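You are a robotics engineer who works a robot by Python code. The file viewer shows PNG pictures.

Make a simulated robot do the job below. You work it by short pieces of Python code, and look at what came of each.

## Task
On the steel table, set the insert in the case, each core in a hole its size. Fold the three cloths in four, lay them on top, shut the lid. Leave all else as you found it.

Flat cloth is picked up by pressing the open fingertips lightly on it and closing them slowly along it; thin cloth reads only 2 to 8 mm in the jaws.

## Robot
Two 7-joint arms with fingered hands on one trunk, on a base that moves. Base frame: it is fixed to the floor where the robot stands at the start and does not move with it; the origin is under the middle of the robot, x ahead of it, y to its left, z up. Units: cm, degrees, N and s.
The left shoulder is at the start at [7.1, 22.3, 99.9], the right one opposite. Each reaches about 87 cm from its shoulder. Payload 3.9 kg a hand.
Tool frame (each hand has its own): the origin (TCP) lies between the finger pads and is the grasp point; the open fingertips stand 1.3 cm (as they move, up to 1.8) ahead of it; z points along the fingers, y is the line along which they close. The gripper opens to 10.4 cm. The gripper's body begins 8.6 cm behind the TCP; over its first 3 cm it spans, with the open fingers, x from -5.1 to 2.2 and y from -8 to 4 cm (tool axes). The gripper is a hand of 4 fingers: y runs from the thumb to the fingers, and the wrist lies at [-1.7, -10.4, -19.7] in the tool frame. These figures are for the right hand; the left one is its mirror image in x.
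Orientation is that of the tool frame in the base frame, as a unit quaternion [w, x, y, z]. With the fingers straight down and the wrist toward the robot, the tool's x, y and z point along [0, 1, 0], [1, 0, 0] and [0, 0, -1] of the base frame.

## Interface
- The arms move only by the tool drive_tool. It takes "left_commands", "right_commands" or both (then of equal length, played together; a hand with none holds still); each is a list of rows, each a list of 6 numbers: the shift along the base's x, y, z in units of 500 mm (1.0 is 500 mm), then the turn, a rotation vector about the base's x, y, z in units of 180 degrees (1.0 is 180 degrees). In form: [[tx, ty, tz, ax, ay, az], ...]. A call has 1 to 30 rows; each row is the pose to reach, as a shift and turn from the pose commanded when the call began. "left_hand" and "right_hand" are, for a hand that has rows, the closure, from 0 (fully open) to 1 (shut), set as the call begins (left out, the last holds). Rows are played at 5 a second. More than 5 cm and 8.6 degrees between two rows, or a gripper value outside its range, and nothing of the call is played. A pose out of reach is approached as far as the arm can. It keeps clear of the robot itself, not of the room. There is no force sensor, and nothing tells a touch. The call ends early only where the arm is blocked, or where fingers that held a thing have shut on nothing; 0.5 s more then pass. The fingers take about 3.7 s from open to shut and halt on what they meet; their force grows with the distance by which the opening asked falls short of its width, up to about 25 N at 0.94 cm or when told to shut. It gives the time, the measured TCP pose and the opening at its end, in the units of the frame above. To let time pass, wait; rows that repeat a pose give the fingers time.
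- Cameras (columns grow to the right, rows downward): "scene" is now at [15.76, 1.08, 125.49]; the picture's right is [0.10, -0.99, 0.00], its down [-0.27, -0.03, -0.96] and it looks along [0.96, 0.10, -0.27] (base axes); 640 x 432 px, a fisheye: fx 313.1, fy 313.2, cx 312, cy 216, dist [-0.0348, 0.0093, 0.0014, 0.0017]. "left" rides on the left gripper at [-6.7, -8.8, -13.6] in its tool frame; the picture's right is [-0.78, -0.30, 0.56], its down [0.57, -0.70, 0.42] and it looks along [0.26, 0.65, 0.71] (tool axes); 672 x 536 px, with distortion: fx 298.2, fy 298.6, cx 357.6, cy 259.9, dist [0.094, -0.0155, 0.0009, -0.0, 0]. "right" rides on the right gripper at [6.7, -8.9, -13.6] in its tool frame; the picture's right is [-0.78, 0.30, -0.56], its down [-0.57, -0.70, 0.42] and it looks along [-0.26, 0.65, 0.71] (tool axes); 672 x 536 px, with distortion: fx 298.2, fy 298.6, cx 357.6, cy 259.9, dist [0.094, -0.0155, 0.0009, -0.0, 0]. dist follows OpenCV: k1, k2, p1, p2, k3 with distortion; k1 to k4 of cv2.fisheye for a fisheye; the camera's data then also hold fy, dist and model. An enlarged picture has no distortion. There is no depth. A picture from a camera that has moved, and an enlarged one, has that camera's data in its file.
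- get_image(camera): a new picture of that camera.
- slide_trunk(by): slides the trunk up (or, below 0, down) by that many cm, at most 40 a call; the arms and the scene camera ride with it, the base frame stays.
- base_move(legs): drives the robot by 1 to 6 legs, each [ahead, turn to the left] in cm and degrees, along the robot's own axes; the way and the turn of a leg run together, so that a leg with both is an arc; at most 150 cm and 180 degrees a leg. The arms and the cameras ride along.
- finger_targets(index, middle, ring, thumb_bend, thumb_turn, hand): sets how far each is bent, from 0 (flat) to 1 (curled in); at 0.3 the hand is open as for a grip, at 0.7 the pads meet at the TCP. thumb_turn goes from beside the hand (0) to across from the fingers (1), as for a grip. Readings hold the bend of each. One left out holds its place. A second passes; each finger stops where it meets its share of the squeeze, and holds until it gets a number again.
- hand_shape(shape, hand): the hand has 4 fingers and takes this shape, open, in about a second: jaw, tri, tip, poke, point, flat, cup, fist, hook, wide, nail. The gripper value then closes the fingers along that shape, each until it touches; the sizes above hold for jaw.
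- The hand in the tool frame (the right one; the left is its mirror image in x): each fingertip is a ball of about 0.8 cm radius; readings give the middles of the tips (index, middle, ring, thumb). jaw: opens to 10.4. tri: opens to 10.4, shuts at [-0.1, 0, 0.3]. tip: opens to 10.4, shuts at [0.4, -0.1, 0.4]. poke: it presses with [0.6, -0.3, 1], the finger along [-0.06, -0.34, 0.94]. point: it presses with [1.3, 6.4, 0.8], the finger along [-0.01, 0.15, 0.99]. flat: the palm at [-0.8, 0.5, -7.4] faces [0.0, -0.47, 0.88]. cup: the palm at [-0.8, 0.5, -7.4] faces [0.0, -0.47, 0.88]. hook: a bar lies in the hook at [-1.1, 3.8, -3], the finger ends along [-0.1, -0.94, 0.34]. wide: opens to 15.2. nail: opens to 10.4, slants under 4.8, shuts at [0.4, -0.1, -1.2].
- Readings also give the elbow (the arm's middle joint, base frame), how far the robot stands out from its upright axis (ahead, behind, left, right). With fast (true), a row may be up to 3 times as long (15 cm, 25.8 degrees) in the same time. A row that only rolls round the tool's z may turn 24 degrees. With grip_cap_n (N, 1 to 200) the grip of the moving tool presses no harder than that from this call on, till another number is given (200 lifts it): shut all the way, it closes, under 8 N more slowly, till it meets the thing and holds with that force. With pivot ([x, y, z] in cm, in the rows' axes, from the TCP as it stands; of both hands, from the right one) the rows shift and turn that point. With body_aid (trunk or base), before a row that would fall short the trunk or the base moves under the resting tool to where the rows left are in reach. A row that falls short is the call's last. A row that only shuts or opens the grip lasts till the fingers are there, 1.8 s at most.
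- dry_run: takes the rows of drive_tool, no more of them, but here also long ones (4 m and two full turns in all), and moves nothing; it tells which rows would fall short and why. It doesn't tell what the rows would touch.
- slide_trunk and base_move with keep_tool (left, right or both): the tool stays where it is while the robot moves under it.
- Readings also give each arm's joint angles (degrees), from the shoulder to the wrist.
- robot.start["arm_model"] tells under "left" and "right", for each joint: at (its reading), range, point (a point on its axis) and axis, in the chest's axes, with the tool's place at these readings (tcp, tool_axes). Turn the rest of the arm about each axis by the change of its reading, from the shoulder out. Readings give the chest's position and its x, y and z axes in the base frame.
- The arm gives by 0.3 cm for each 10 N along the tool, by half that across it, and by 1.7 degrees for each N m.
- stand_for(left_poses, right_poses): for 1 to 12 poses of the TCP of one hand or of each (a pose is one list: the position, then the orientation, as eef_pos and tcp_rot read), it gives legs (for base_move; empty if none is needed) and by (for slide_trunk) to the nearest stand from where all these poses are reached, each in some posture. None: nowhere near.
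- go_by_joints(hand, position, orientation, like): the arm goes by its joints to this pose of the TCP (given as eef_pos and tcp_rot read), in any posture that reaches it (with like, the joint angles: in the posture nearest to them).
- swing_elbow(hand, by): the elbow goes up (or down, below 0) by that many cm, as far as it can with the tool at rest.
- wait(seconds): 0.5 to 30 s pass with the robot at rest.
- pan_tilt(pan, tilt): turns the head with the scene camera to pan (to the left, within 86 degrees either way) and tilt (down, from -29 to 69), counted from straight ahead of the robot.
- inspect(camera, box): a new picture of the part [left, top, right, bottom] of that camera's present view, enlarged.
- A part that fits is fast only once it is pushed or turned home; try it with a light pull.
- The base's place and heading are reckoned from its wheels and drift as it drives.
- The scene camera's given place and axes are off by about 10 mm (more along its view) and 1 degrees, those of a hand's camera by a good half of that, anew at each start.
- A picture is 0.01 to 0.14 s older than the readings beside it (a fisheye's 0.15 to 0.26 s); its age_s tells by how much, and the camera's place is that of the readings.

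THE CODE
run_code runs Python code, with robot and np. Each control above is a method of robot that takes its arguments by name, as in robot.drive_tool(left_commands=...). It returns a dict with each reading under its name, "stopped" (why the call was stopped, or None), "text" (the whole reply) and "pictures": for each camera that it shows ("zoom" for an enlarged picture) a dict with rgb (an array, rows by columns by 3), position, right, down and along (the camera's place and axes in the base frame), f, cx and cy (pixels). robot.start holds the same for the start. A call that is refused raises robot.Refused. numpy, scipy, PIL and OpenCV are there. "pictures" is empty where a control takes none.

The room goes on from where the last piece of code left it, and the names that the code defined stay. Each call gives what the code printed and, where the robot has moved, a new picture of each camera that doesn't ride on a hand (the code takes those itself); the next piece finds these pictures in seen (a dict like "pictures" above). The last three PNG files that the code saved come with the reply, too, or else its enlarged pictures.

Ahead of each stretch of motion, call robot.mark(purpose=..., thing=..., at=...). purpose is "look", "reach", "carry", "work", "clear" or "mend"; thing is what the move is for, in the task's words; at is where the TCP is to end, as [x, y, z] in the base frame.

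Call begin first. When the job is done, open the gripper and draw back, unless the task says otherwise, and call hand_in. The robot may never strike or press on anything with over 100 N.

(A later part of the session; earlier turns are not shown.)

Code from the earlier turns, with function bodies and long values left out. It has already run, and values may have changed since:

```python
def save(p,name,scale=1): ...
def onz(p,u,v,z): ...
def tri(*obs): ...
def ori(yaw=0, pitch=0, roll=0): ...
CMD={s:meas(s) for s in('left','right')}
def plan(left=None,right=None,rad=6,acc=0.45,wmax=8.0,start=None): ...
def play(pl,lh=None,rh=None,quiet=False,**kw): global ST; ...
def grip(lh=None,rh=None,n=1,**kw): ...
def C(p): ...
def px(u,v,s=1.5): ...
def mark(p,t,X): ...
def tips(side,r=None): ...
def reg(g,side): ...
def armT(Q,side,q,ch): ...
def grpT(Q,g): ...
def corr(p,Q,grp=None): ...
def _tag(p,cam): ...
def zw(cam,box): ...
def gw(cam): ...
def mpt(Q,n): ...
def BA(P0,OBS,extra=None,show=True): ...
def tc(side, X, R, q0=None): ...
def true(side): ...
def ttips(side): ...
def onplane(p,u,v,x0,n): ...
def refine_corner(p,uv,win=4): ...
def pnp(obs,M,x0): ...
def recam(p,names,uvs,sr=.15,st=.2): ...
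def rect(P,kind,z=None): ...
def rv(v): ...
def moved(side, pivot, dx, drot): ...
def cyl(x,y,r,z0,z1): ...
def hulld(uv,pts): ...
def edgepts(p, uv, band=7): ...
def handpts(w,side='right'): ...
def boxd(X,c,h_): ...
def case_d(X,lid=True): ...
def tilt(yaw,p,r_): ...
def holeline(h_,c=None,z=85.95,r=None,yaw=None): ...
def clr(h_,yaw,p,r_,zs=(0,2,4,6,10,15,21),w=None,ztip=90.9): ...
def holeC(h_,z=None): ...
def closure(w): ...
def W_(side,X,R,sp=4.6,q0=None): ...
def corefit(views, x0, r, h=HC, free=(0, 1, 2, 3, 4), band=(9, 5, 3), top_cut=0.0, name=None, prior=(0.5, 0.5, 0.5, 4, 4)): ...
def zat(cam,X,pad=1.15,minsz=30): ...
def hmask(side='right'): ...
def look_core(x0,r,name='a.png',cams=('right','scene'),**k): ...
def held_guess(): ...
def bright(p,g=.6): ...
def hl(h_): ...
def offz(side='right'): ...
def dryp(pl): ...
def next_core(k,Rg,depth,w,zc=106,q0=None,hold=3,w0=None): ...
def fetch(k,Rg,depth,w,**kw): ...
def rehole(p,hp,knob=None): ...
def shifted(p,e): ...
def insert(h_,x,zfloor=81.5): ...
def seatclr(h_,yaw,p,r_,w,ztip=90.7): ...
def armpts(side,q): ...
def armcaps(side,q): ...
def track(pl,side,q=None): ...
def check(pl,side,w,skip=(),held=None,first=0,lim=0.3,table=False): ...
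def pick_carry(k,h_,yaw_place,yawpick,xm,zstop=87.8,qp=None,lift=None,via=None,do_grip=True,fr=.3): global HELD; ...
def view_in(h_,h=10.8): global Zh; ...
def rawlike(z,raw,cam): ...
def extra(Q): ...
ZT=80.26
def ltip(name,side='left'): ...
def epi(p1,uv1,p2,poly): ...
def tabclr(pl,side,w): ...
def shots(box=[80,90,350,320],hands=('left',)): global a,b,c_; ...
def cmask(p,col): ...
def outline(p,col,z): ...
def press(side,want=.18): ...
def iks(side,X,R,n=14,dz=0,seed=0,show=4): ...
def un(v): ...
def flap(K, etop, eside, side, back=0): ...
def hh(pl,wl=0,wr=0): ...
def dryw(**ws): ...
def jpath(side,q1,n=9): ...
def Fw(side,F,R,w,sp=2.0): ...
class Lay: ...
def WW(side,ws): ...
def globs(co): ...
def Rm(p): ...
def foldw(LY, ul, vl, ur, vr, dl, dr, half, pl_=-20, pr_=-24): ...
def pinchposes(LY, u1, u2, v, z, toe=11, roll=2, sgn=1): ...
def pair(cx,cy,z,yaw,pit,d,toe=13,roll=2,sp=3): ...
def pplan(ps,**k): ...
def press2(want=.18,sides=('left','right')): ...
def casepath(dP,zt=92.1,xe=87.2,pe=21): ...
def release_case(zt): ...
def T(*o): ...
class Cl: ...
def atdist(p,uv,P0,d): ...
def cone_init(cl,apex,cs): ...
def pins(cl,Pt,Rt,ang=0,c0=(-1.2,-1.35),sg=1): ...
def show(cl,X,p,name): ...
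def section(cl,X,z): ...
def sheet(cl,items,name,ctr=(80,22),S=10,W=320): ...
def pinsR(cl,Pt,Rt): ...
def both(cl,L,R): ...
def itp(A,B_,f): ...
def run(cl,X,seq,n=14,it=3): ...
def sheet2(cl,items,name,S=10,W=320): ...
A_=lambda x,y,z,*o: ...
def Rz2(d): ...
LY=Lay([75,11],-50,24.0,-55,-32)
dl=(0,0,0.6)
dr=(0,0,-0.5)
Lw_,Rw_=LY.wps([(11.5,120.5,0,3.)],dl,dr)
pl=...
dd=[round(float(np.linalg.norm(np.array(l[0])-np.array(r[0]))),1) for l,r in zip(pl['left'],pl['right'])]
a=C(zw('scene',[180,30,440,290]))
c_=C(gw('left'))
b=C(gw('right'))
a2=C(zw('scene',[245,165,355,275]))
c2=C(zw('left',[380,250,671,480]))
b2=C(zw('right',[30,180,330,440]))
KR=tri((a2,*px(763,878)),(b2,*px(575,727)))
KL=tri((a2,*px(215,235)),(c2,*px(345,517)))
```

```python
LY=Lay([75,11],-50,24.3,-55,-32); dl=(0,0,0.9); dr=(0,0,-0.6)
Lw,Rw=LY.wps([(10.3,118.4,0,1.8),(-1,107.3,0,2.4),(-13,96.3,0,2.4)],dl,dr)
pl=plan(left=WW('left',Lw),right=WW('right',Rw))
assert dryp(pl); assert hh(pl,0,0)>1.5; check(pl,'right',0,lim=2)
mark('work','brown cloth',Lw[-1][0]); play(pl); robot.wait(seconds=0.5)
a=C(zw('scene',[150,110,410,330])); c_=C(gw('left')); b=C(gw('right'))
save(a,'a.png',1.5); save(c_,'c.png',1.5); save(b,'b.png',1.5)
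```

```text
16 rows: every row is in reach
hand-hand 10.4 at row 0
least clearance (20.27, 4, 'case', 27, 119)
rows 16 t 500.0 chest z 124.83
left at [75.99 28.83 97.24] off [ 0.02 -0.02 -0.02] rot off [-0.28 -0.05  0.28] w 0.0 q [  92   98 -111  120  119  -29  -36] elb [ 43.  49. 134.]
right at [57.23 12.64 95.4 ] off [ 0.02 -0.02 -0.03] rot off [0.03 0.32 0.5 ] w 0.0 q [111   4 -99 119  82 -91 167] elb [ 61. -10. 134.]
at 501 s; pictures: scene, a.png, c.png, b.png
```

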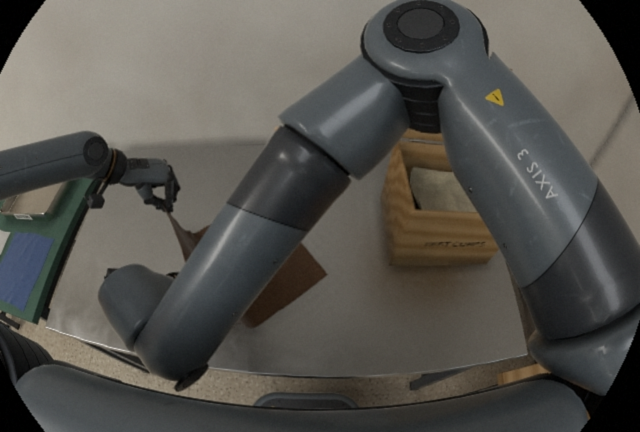

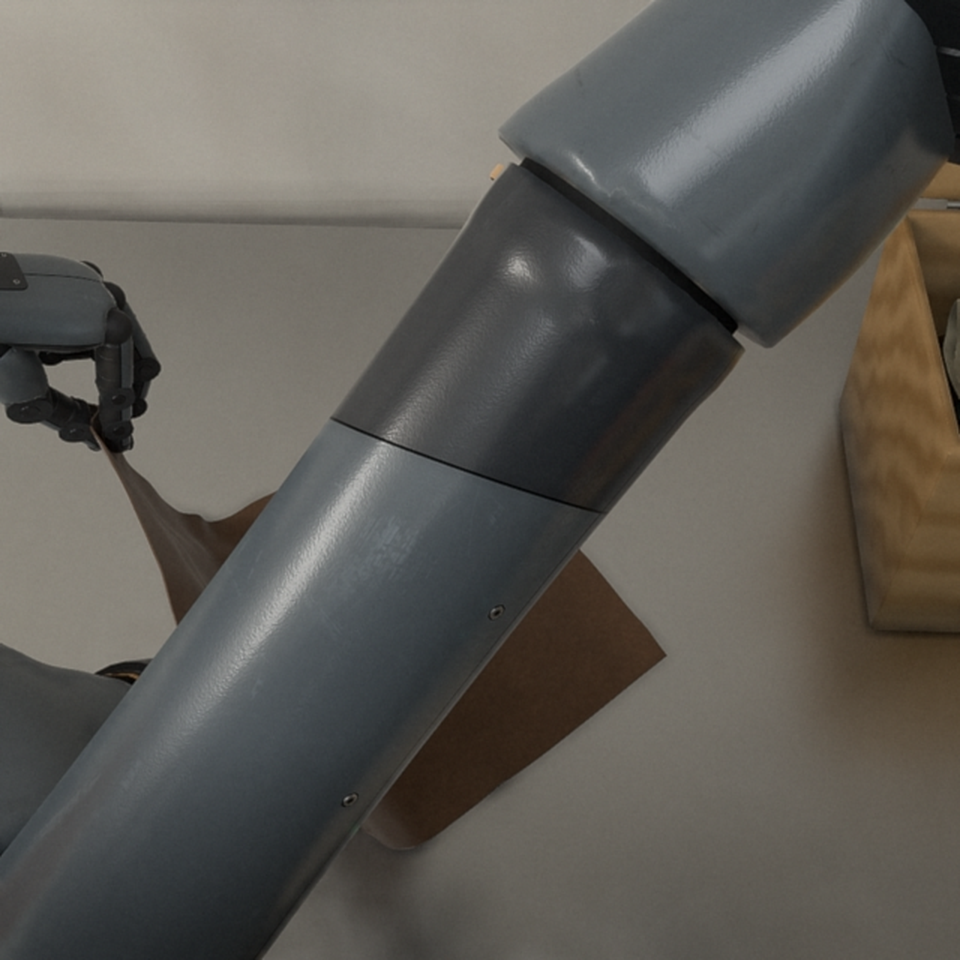

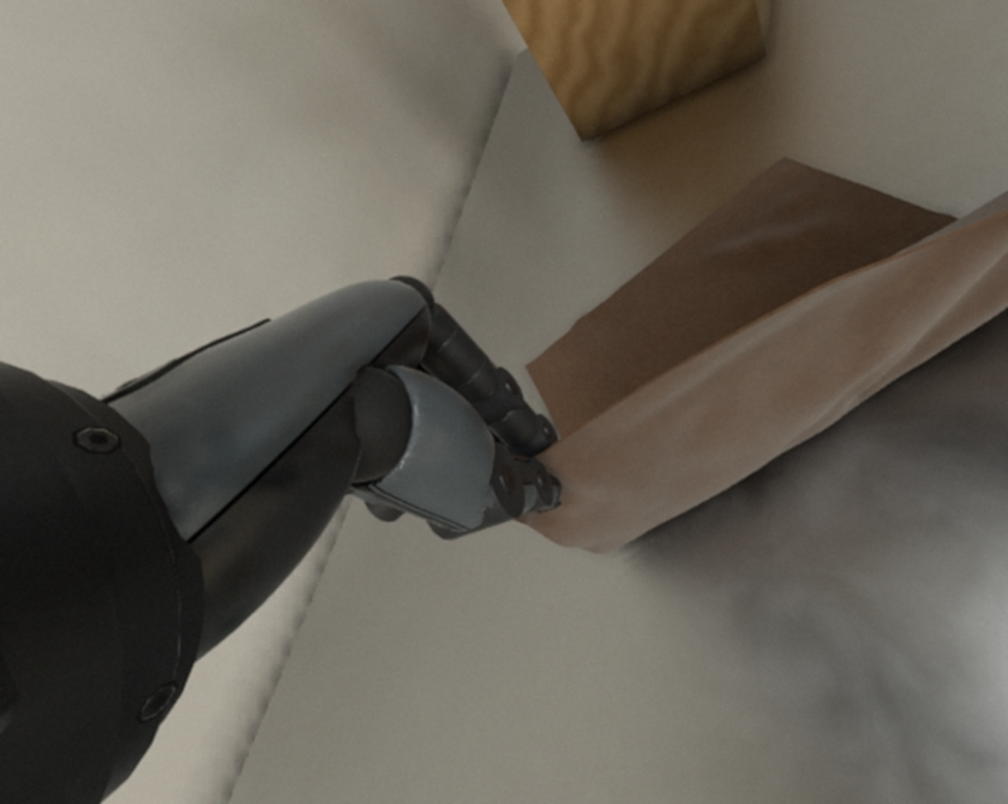

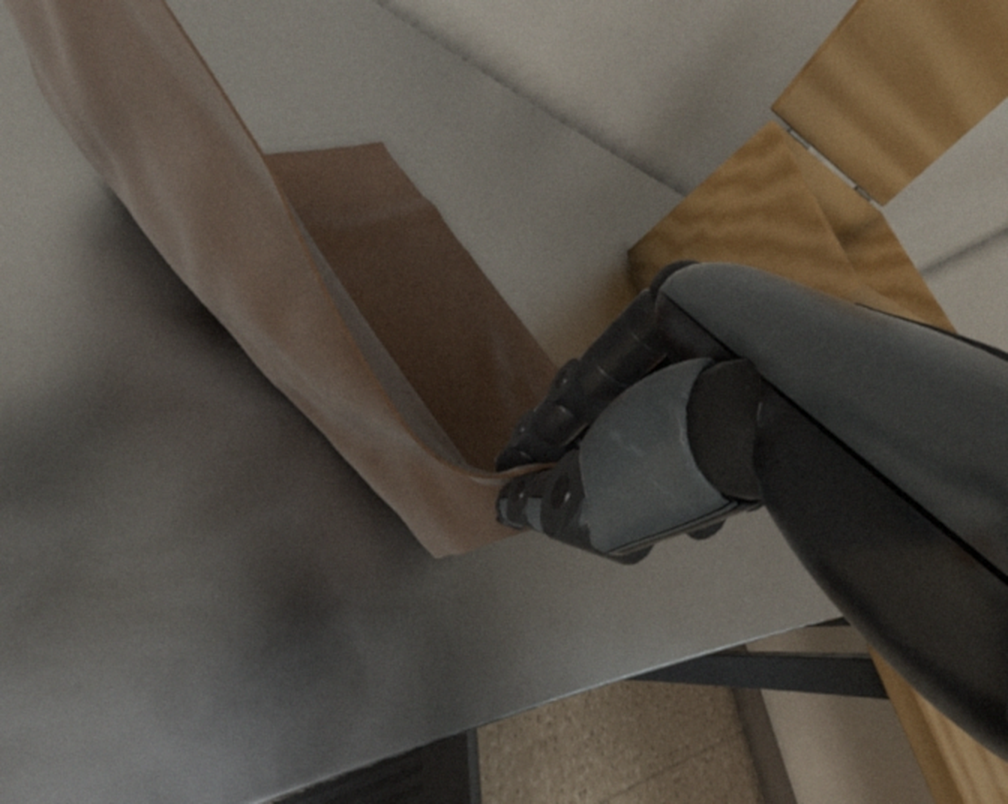

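```python
zc=ZT+0.25
def UV(p,q,z=None): return LY.uv(onz(p,*px(*q),zc if z is None else z))[0].round(2)
print('right far: scene',UV(a,(666,655)),'left cam',UV(c_,(786,157)))
print('left far: left cam',UV(c_,(527,367)),'right cam',UV(b,(383,142)))
print('right side edge',UV(a,(560,745)),UV(a,(470,810)),UV(c_,(880,191)),UV(c_,(950,215)))
print('left side edge',UV(b,(320,149)),UV(b,(268,154)),UV(c_,(545,405)),UV(a,(272,493)))
print('far hem',UV(c_,(575,325)),UV(c_,(680,240)),UV(b,(436,205)),UV(b,(500,295)),UV(a,(582,549)))
Lw,Rw=foldw(LY,11,12,11,-12,2.5,3.6,19.6)
for l,r in zip(Lw,Rw): print(LY.uv(l[0]),LY.uv(r[0]),l[2], (l[1][:,2]).round(2), (r[1][:,2]).round(2))
c2=C(zw('left',[320,270,420,370])); save(bright(c2),'c.png',1.5)
b2=C(zw('right',[290,270,390,370])); save(bright(b2),'b.png',1.5)
a2=C(zw('scene',[150,180,200,230])); save(bright(a2),'a.png',1.5)
```

```text
right far: scene [  9.01 -13.95  80.51] left cam [  8.4  -13.39  80.51]
left far: left cam [ 9.66 15.27 80.51] right cam [10.26 15.39 80.51]
right side edge [ -0.55 -14.42  80.51] [ -7.44 -14.21  80.51] [ -0.32 -13.6   80.51] [ -5.09 -13.75  80.51]
left side edge [ 3.64 15.42 80.51] [-0.72 15.47 80.51] [ 4.07 15.52 80.51] [-5.38 15.45 80.51]
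far hem [ 9.74  8.78 80.51] [ 9.17 -3.41 80.51] [10.45  8.34 80.51] [ 9.37 -1.92 80.51] [ 9.89 -3.54 80.51]
Traceback (most recent call last):
  File "code223", line 9, in <module>
    for l,r in zip(Lw,Rw): print(LY.uv(l[0]),LY.uv(r[0]),l[2], (l[1][:,2]).round(2), (r[1][:,2]).round(2))
                                 ~~~~~^^^^^^
  File "code128", line 5, in uv
    def uv(s,X): X=np.atleast_2d(X); return np.c_[(X[:,:2]-s.S)@s.f,(X[:,:2]-s.S)@s.e,X[:,2]]
                                                   ~~~~~~~^~~~
numpy._core._exceptions._UFuncNoLoopError: ufunc 'subtract' did not contain a loop with signature matching types (dtype('<U1'), dtype('float64')) -> None
at 501 s; pictures: none, as the robot has not moved
```

```python
fw=foldw(LY,11,12,11,-12,2.5,3.6,19.6); print(type(fw), fw.keys() if hasattr(fw,'keys') else len(fw))
for sd in ('left','right'):
    for l in fw[sd]: print(sd,LY.uv(l[0]),l[2],(l[1][:,2]).round(2))
c2=C(zw('left',[320,270,420,370])); save(bright(c2),'c.png',1.5)
b2=C(zw('right',[290,270,390,370])); save(bright(b2),'b.png',1.5)
a2=C(zw('scene',[150,180,200,230])); save(bright(a2),'a.png',1.5)
```

```text
<class 'dict'> dict_keys(['left', 'right'])
left [[-1.13 12.07 94.9 ]] 2.6 [-0.06  0.09 -0.99]
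left [[ 5.03 12.   89.38]] 2.2 [-0.16  0.23 -0.96]
left [[ 7.66 12.   84.91]] 1.6 [-0.2   0.28 -0.94]
left [[ 8.65 12.   82.4 ]] 1.2 [-0.2   0.28 -0.94]
right [[ -1.61 -12.07  94.  ]] 2.6 [-0.11  0.07 -0.99]
right [[  4.15 -12.    88.83]] 2.2 [-0.28  0.17 -0.94]
right [[  6.61 -12.    84.65]] 1.6 [-0.34  0.22 -0.91]
right [[  7.55 -12.    82.4 ]] 1.2 [-0.34  0.22 -0.91]
at 501 s; pictures: c.png, b.png, a.png
```

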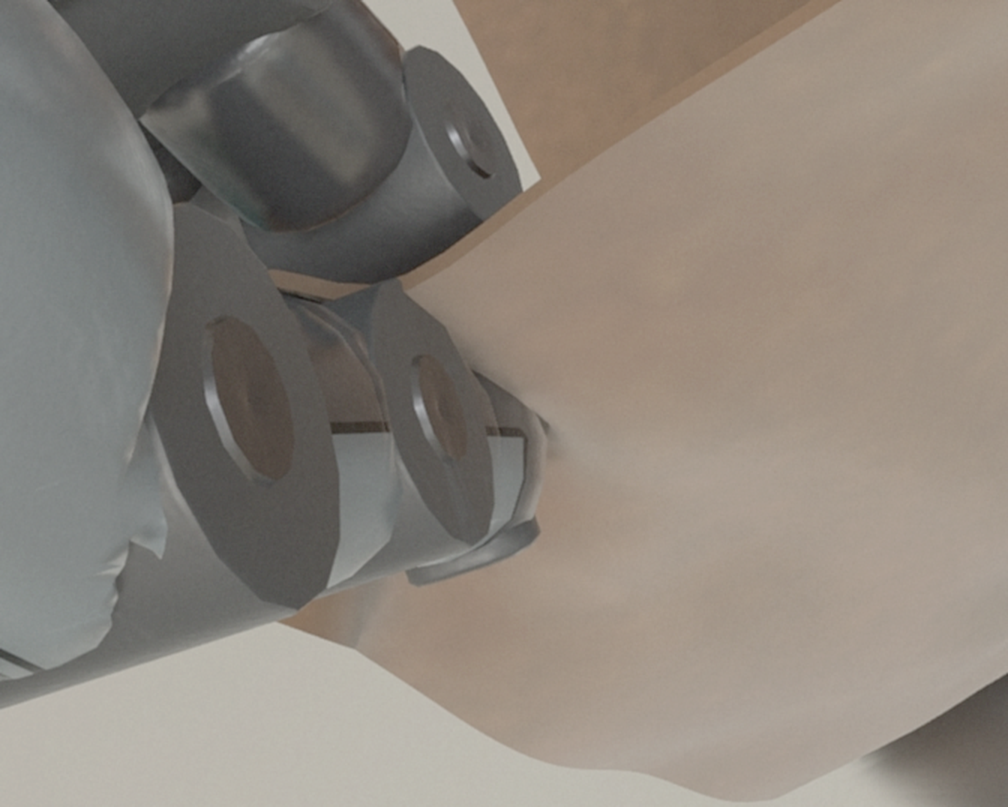

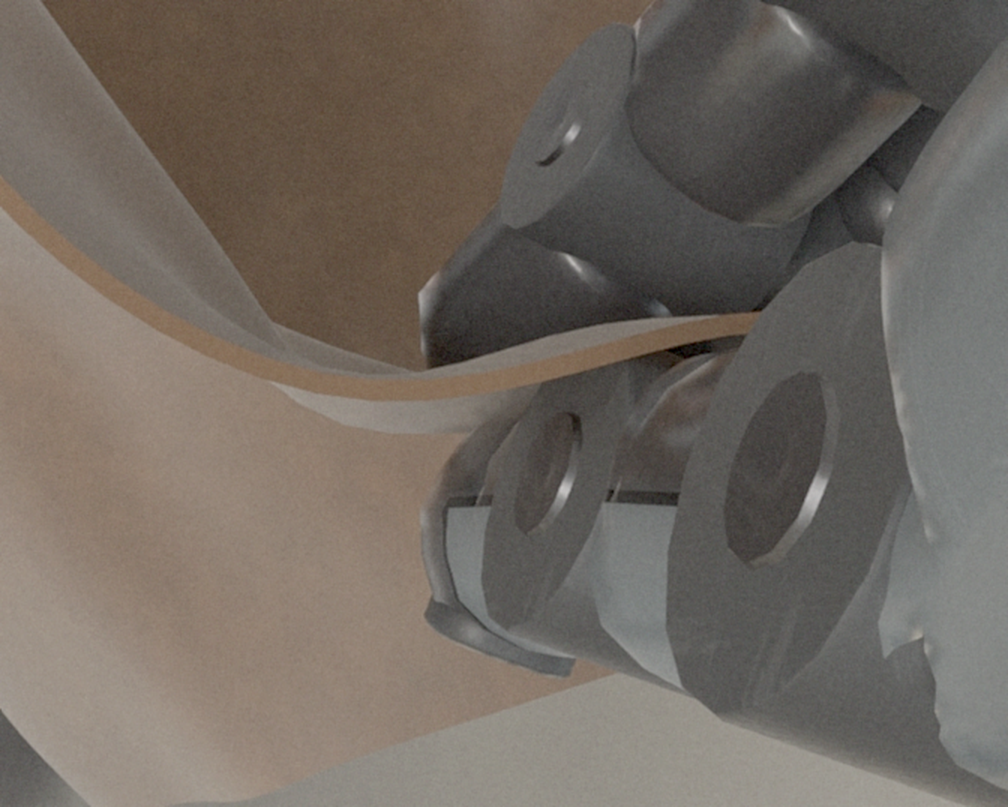

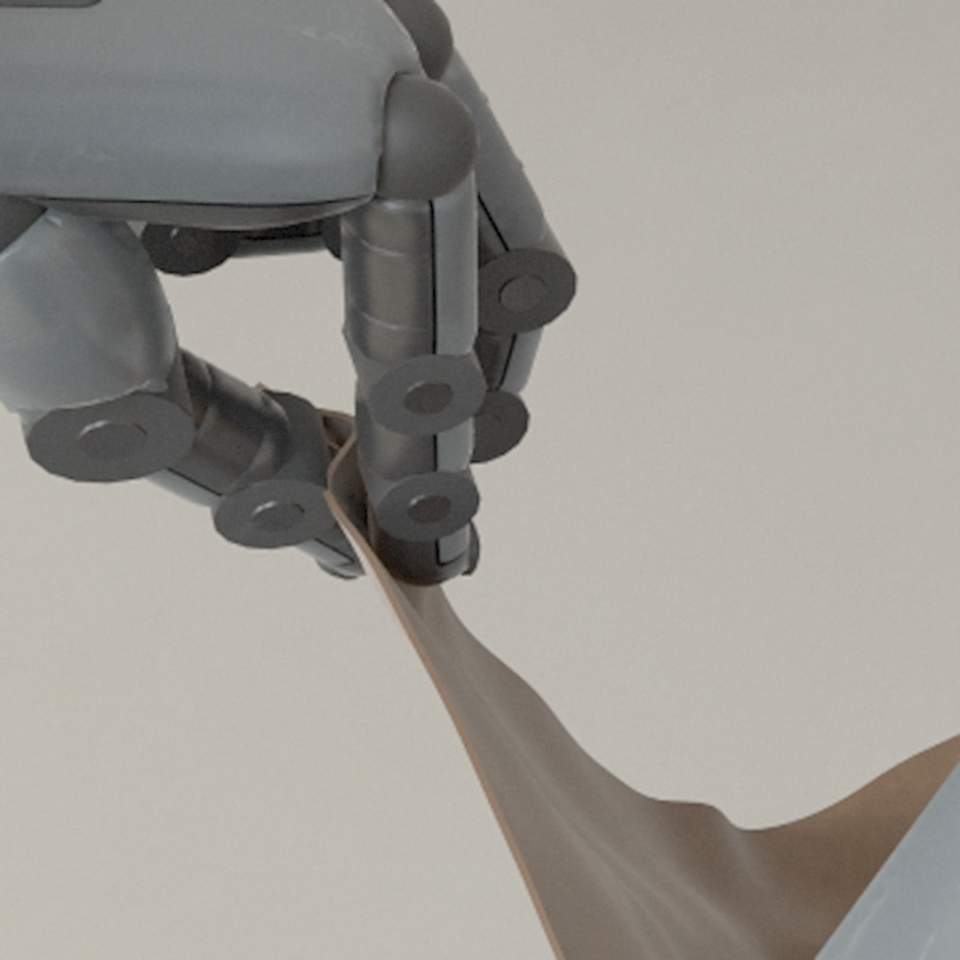

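```python
fw=foldw(LY,10.0,12.8,8.9,-11.8,2.6,3.8,19.6)
pl=plan(left=WW('left',fw['left']),right=WW('right',fw['right']))
assert dryp(pl); assert hh(pl,0,0)>1.5; check(pl,'right',0,lim=2); check(pl,'left',0,lim=2)
mark('work','brown cloth',fw['left'][-1][0]); play(pl)
a=C(zw('scene',[170,140,390,340])); c_=C(gw('left')); b=C(gw('right'))
save(a,'a.png',1.5); save(c_,'c.png',1.5); save(b,'b.png',1.5)
```

```text
15 rows: every row is in reach
hand-hand 8.8 at row 12
least clearance (10.75, 14, 'case', 123, 119)
least clearance (18.92, 14, 'wall')
rows 15 t 504.1 chest z 124.83
left at [89.68 13.55 82.48] off [-0.01  0.03 -0.02] rot off [-0.15 -0.35  0.05] w 0.0 q [  83   36 -111   68  112  -37  -16] elb [ 63.  29. 124.]
right at [68.7  -0.78 82.05] off [-0.01 -0.01 -0.04] rot off [-0.02 -0.16  0.3 ] w 0.0 q [  92   33 -120  114   64  -56  140] elb [ 63. -27. 128.]
at 504 s; pictures: scene, a.png, c.png, b.png
```

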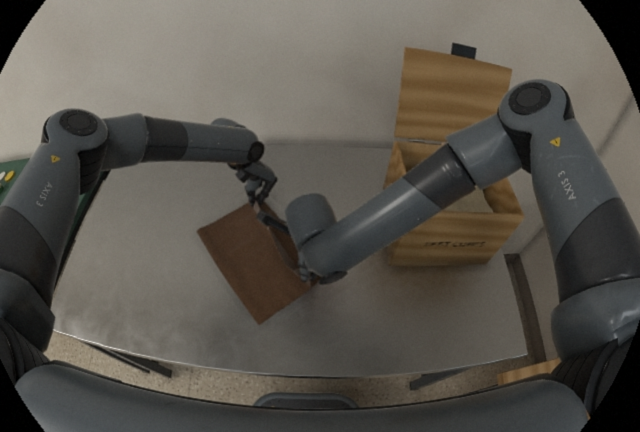

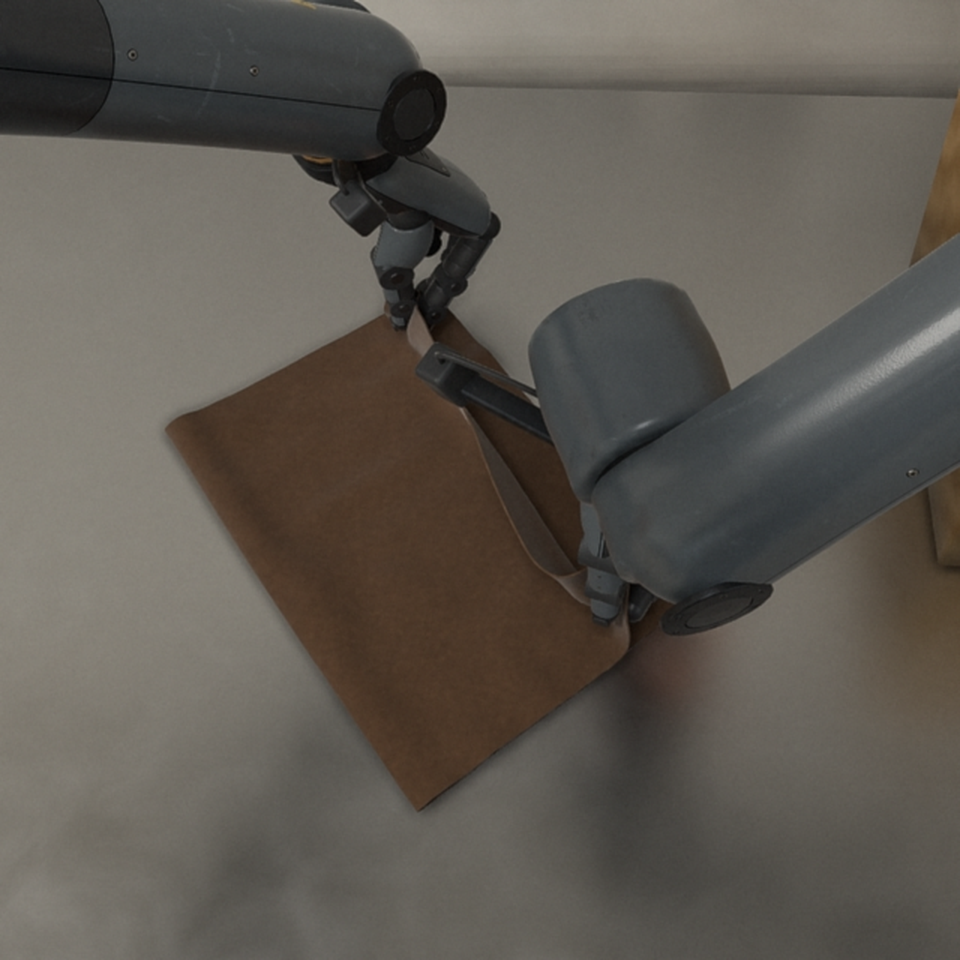

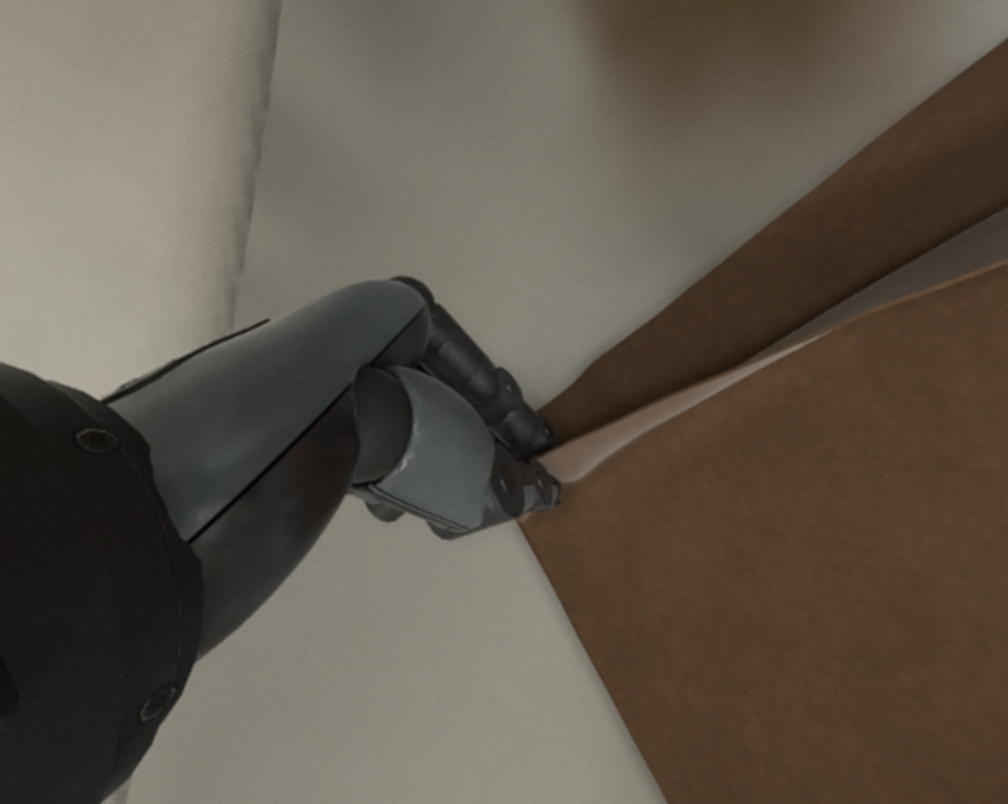

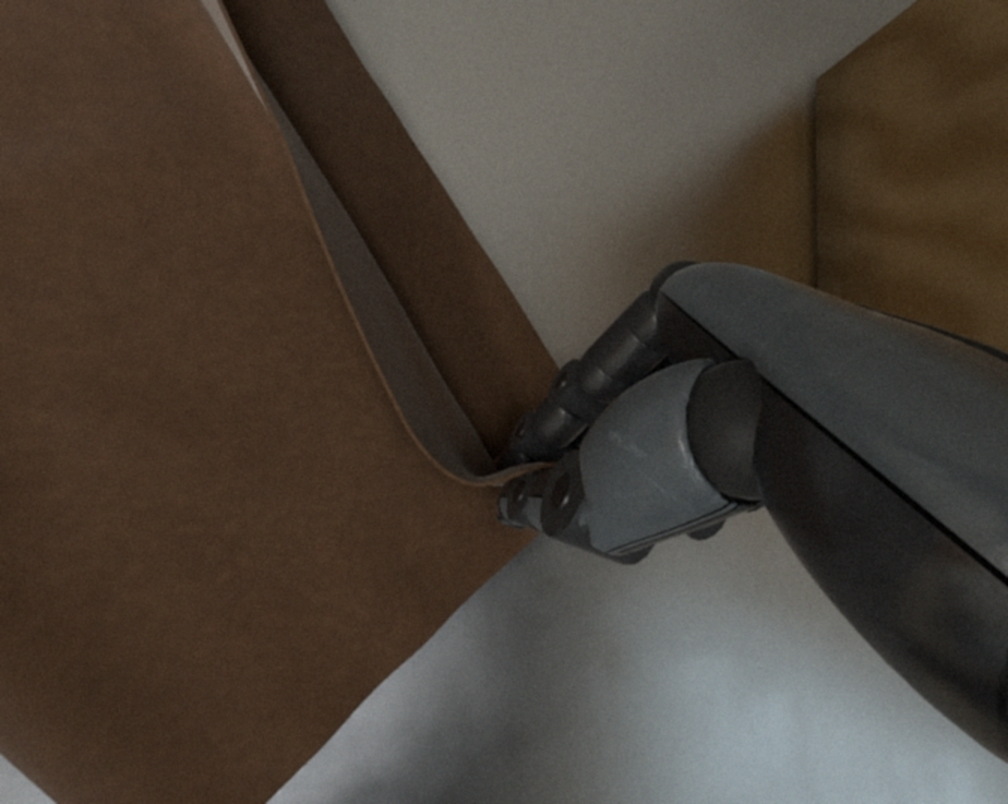

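```python
print('fold',UV(a,(165,428),81),UV(a,(418,810),81),UV(a,(290,620),81))
print('far hem now',UV(c_,(600,358)),UV(c_,(900,130)),UV(b,(400,120)),UV(b,(550,360)))
pp=pinchposes(LY,-8.3,6.8,0.75,88,toe=13); print(type(pp))
for k,v in (pp.items() if hasattr(pp,'items') else enumerate(pp)): print(k,v[0],v[1])
cS=LY.P(-0.75,0.75,0); print(cS); q=pair(cS[0],cS[1],88,40,0,15.1); print(q)
print(CMD.keys() if hasattr(CMD,'keys') else CMD)
```

```text
fold [-9.26 15.52 81.  ] [-10.01 -14.26  81.  ] [-9.77 -0.91 81.  ]
far hem now [10.1   8.09 80.51] [ 9.3  -4.78 80.51] [ 9.91  2.27 80.51] [ 9.29 -8.88 80.51]
<class 'tuple'>
0 [70.24 17.84 88.  ] [[-0.45  0.89  0.02]
 [ 0.89  0.45 -0.03]
 [-0.03  0.   -1.  ]]
1 [79.95  6.27 88.  ] [[-0.8   0.6  -0.03]
 [ 0.6   0.8   0.02]
 [ 0.03  0.   -1.  ]]
[75.09 12.06  0.  ]
((array([70.24, 17.84, 88.  ]), array([[-0.45,  0.89,  0.02],
       [ 0.89,  0.45, -0.03],
       [-0.03,  0.  , -1.  ]]), 3), (array([79.95,  6.27, 88.  ]), array([[-0.8 ,  0.6 , -0.03],
       [ 0.6 ,  0.8 ,  0.02],
       [ 0.03,  0.  , -1.  ]]), 3))
dict_keys(['left', 'right'])
at 504 s; pictures: none, as the robot has not moved
```

```python
e3=np.r_[LY.e,0]; f3=np.r_[LY.f,0]; up=np.array([0,0,1.])
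XL,RL=fw['left'][-1][:2]; XR,RR=fw['right'][-1][:2]
pl1=plan(left=WW('left',[(XL+0.9*up+0.5*f3,RL,0.25)]),right=WW('right',[(XR+0.9*up+0.9*f3,RR,0.25)]))
print(len(pl1['left'])); assert dryp(pl1)
mark('clear','brown cloth',XL+0.9*up); play(pl1,lh=closure(3.3),rh=closure(3.3))
cS=LY.P(-0.05,0.7,0); qL,qR=pair(cS[0],cS[1],88,40,0,15.1)
pl=plan(left=WW('left',[(XL+2.2*up+0.8*f3+5.5*e3,RL,2),(XL+8*up+7*e3-3*f3,ori(-42,-10,0),3.5),(np.array([79,24,94.]),ori(-10,0,0),4),qL]),
        right=WW('right',[(XR+2.2*up+1.2*f3-5.5*e3,RR,2),(XR+8*up-5.5*e3+2*f3,ori(-20,-12,0),3.5),(np.array([75,-2,94.]),ori(12,0,0),4),qR]),rad=3)
ok=dryp(pl); g=hh(pl,5.8,5.8); check(pl,'right',5.8,lim=2)
if ok and g>1.5:
    mark('reach','brown cloth',qL[0]); play(pl,lh=closure(5.8),rh=closure(5.8))
a=C(zw('scene',[170,140,390,340])); c_=C(gw('left')); b=C(gw('right'))
save(a,'a.png',1.5); save(c_,'c.png',1.5); save(b,'b.png',1.5)
```

```text
6
6 rows: every row is in reach
rows 6 t 505.8 chest z 124.83
left at [90.03 13.12 83.35] off [ 0.01 -0.01 -0.06] rot off [-0.02 -0.21  0.06] w 3.45 q [  84   36 -110   68  112  -38  -16] elb [ 63.  29. 125.]
right at [69.38 -1.63 82.87] off [ 0.06 -0.04 -0.06] rot off [ 0.1  -0.02  0.45] w 3.29 q [  93   35 -120  114   65  -55  139] elb [ 63. -28. 129.]
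17 rows: every row is in reach
hand-hand 2.4 at row 16
least clearance (7.4, 16, 'case', 124, 119)
rows 17 t 509.5 chest z 124.78
left at [70.74 17.39 87.97] off [ 0.01 -0.01 -0.05] rot off [-0.01 -0.15  0.19] w 5.62 q [  71   69 -112  135   20  -78  133] elb [ 53.  44. 125.]
right at [79.79  5.58 87.39] off [ 0.03 -0.02 -0.09] rot off [-0.38  0.1   0.03] w 5.62 q [  98   33 -129   95   21   -8   97] elb [ 63. -27. 131.]
at 510 s; pictures: scene, a.png, c.png, b.png
```

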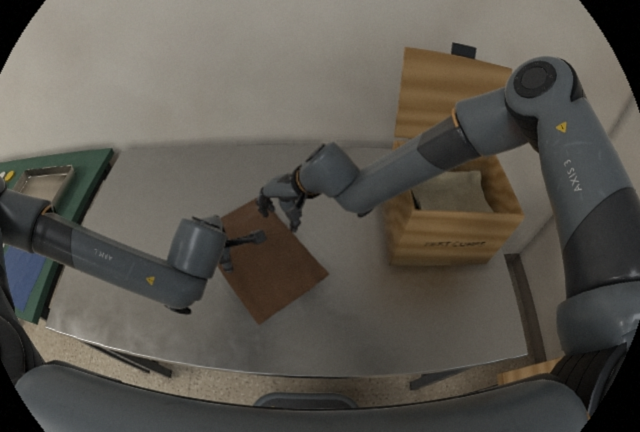

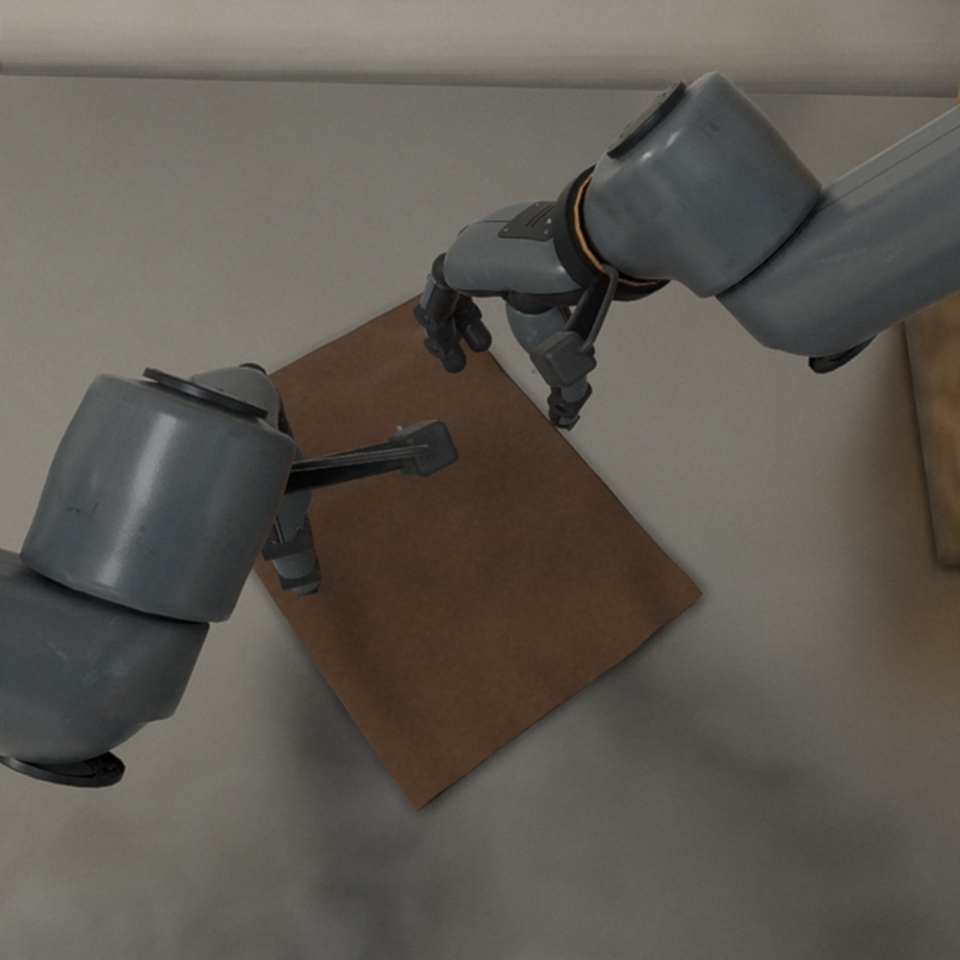

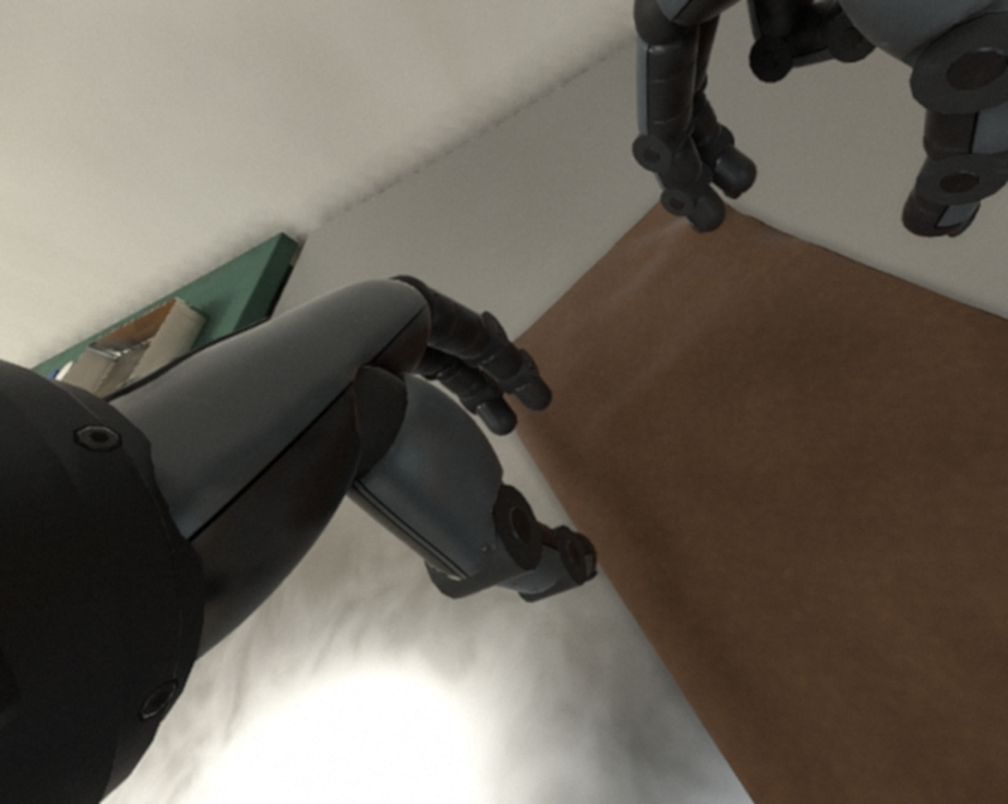

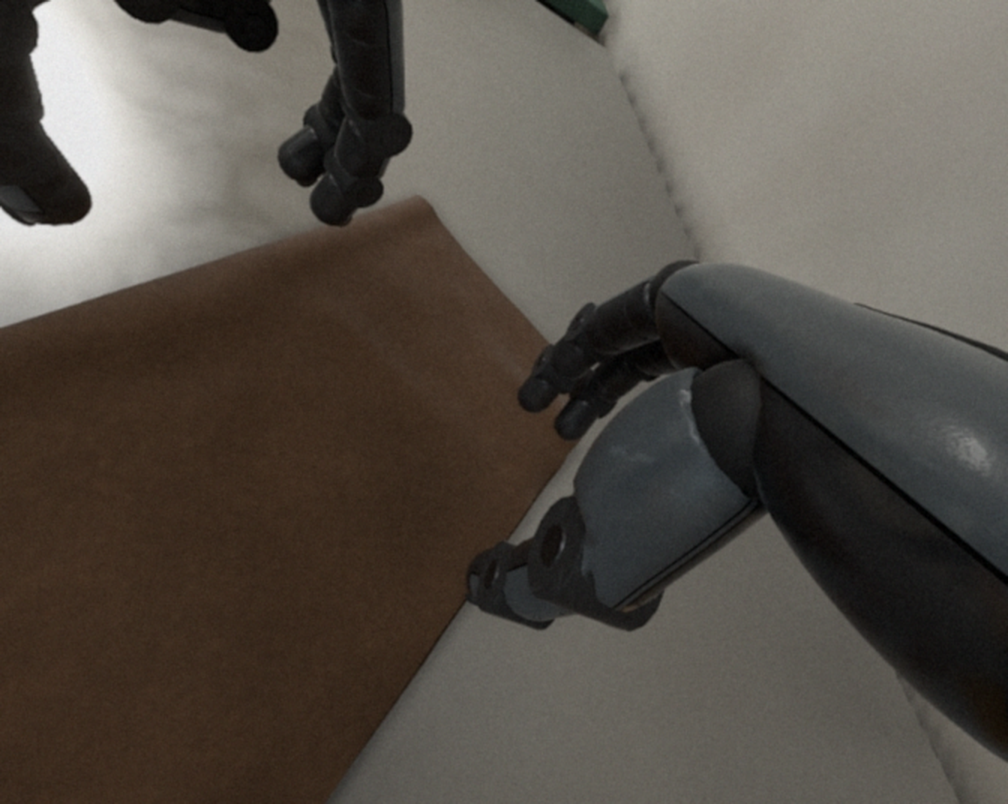

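```python
z2=ZT+0.5
print('scene corners',UV(a,(703,593),z2),UV(a,(418,810),81),'edge',UV(a,(560,710),z2),UV(a,(350,330),z2),UV(a,(620,490),z2))
print('right cam',UV(b,(418,196),81.3),UV(b,(490,280),z2),UV(b,(520,520),z2),UV(b,(380,725),z2),UV(b,(100,297),81))
print('left cam',UV(c_,(600,262),z2),UV(c_,(820,250),z2),UV(c_,(680,690),81))
for sd in ('left','right'):
    P_,R_=true(sd); print(sd,((ttips(sd)-P_)@R_).round(2).tolist(), LY.uv(ttips(sd)).round(2).tolist())
```

```text
scene corners [  9.37 -14.23  80.76] [-10.   -14.25  81.  ] edge [ -1.18 -14.56  80.76] [ 3.93 15.23 80.76] [10.04 -5.88 80.76]
right cam [-8.42 14.92 81.3 ] [-1.46 14.9  80.76] [ 9.83  3.16 80.76] [ 9.62 -6.71 80.76] [-9.18 -2.43 81.  ]
left cam [ 2.97 15.49 80.76] [ 9.46  3.65 80.76] [-9.72 -6.7  81.  ]
left [[-1.13, 3.65, 0.42], [1.15, 3.76, 0.36], [2.98, -0.7, -5.48], [0.05, -3.8, 0.21]] [[-5.73, 3.97, 87.52], [-7.93, 4.58, 87.5], [-10.9, 0.68, 93.27], [-8.54, -3.03, 87.69]]
right [[0.96, 3.71, 0.48], [-1.13, 3.75, 0.4], [-2.95, -0.66, -5.42], [0.0, -3.85, 0.29]] [[5.38, 4.01, 87.44], [7.41, 4.53, 87.44], [10.4, 0.78, 93.24], [8.09, -3.12, 87.67]]
at 510 s; pictures: none, as the robot has not moved
```

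```python
cS=LY.P(0.15,0.45,0); dP=15.1
pl=pplan([pair(cS[0],cS[1],83,40,0,dP,sp=2.5),pair(cS[0],cS[1],81.35,40,0,dP,sp=.7)])
assert dryp(pl); assert hh(pl,6,6)>1.5
mark('reach','brown cloth',pair(cS[0],cS[1],81.35,40,0,dP)[0][0]); play(pl,lh=closure(6.2),rh=closure(6.2))
print(offz('left'),offz('right'))
press2()
for sd in ('left','right'): print(LY.uv(ttips(sd)).round(2).tolist())
c2=C(zw('left',[260,200,480,420])); save(bright(c2),'c.png',1.5)
b2=C(zw('right',[240,220,460,440])); save(bright(b2),'b.png',1.5)
```

```text
6 rows: every row is in reach
hand-hand 2.4 at row 0
rows 6 t 511.3 chest z 124.84
left at [70.77 17.09 81.56] off [0.07 0.02 0.18] rot off [ 0.24 -0.61 -0.02] w 6.06 q [  65   61 -115  125   13  -75  137] elb [ 55.  42. 121.]
right at [79.87  5.15 80.96] off [0.09 0.03 0.16] rot off [-0.03 -0.29  0.31] w 6.15 q [  85   31 -125   86   16   -9   93] elb [ 63. -27. 124.]
0.17505539404815806 0.15716086133845408
left press 0.18 [81.19 81.13 81.19] [[-5.5, 4.1], [-7.6, 4.5], [-8.2, -3.3]]
right press 0.16 [81.12 81.05 81.2 ] [[5.7, 4.0], [7.9, 4.4], [8.5, -3.4]]
[[-5.53, 4.1, 81.19], [-7.56, 4.54, 81.13], [-10.67, 0.46, 86.85], [-8.22, -3.35, 81.19]]
[[5.72, 4.04, 81.12], [7.91, 4.4, 81.05], [10.86, 0.53, 86.8], [8.53, -3.43, 81.2]]
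at 511 s; pictures: scene, c.png, b.png
```

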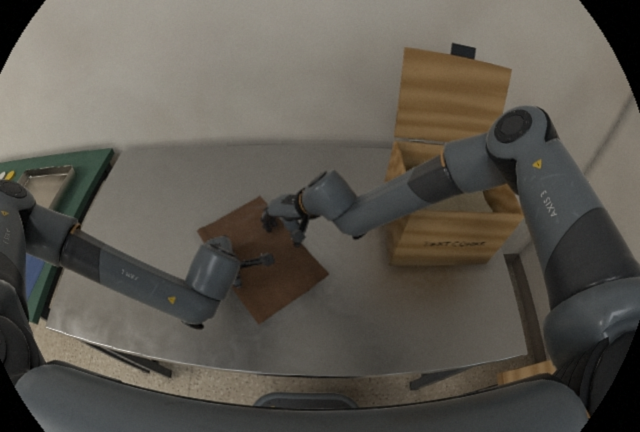

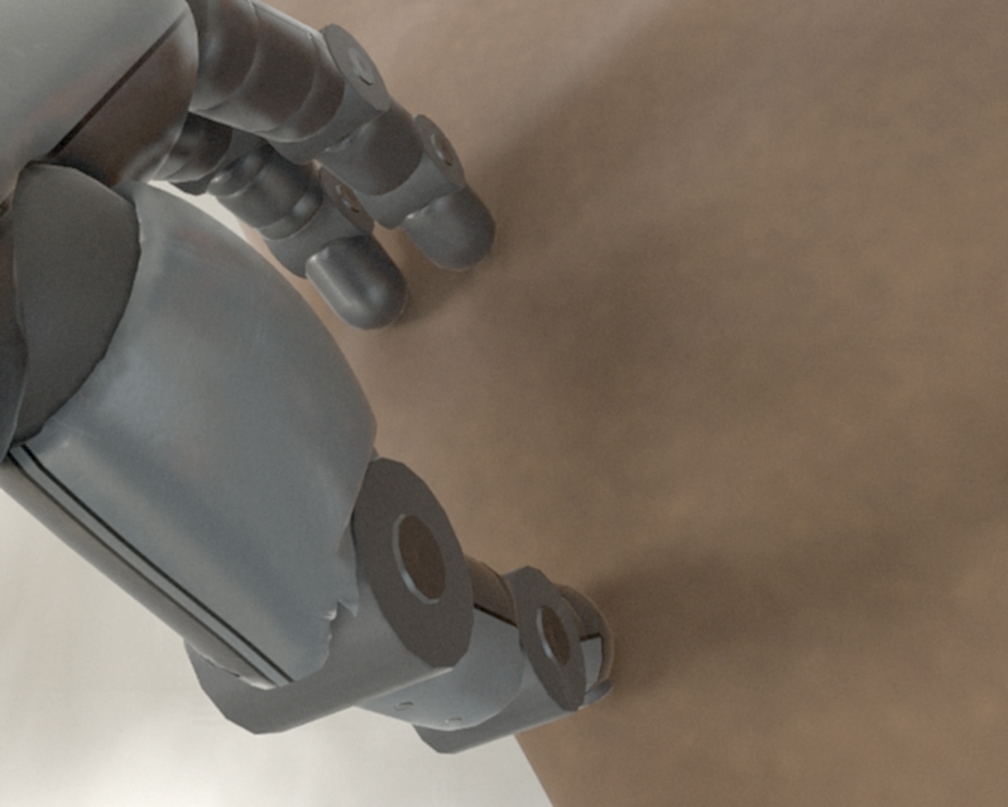

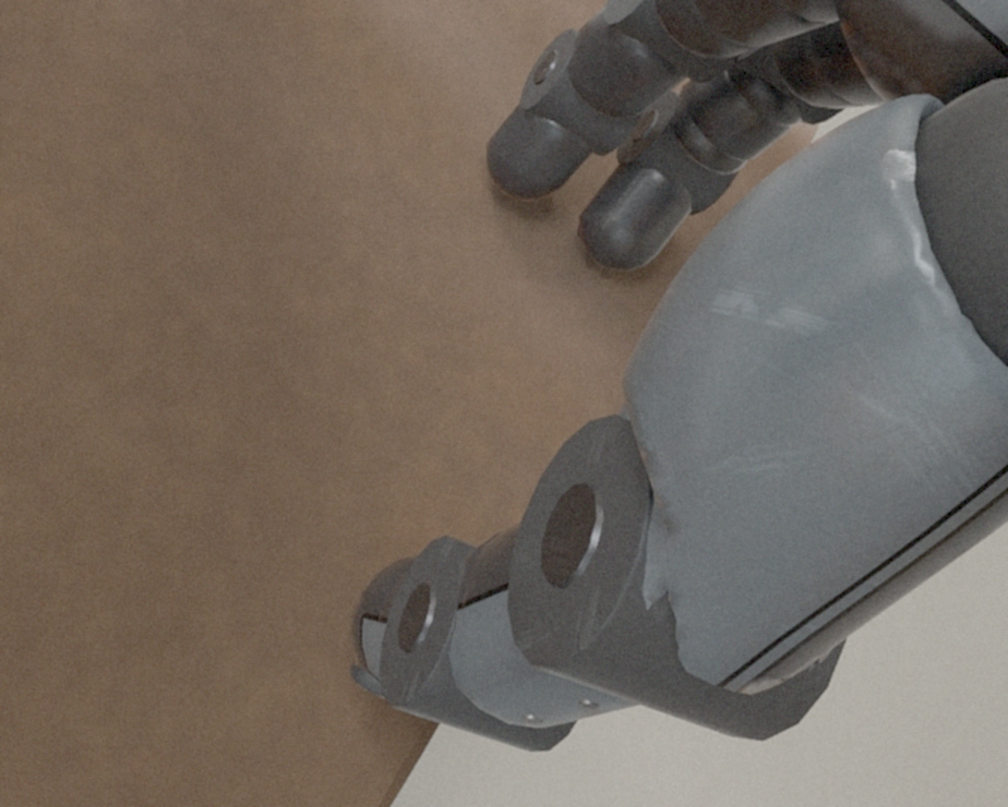

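```python
mark('work','brown cloth',pair(cS[0],cS[1],81.35,40,0,dP)[0][0]); grip(lh=1,rh=1,n=3)
for sd in ('left','right'):
    tt=ttips(sd); print(sd,np.linalg.norm(tt[0]-tt[3]).round(2),np.linalg.norm(tt[1]-tt[3]).round(2),LY.uv(tt).round(2).tolist())
a=C(zw('scene',[180,180,340,340])); save(bright(a),'a.png',1.5)
c2=C(zw('left',[260,130,620,440])); save(bright(c2),'c.png',1.5)
b2=C(zw('right',[80,120,460,440])); save(bright(b2),'b.png',1.5)
```

```text
rows 3 t 515.2 chest z 124.83
left at [70.74 16.93 81.58] off [ 0.04 -0.14  0.2 ] rot off [ 0.03 -0.34 -0.02] w 0.0 q [  65   61 -115  125   14  -75  137] elb [ 55.  42. 121.]
right at [79.72  5.22 81.04] off [-0.05  0.1   0.24] rot off [-0.04 -0.13  0.43] w 0.0 q [  85   30 -125   87   16   -9   93] elb [ 63. -27. 124.]
left 1.67 1.86 [[-6.5, 0.61, 81.12], [-8.25, 1.11, 81.12], [-10.65, 0.4, 87.57], [-7.62, -0.63, 81.25]]
right 1.71 1.92 [[6.71, 0.67, 81.13], [8.44, 1.13, 81.13], [10.81, 0.58, 87.64], [7.76, -0.67, 81.16]]
at 515 s; pictures: scene, a.png, c.png, b.png
```

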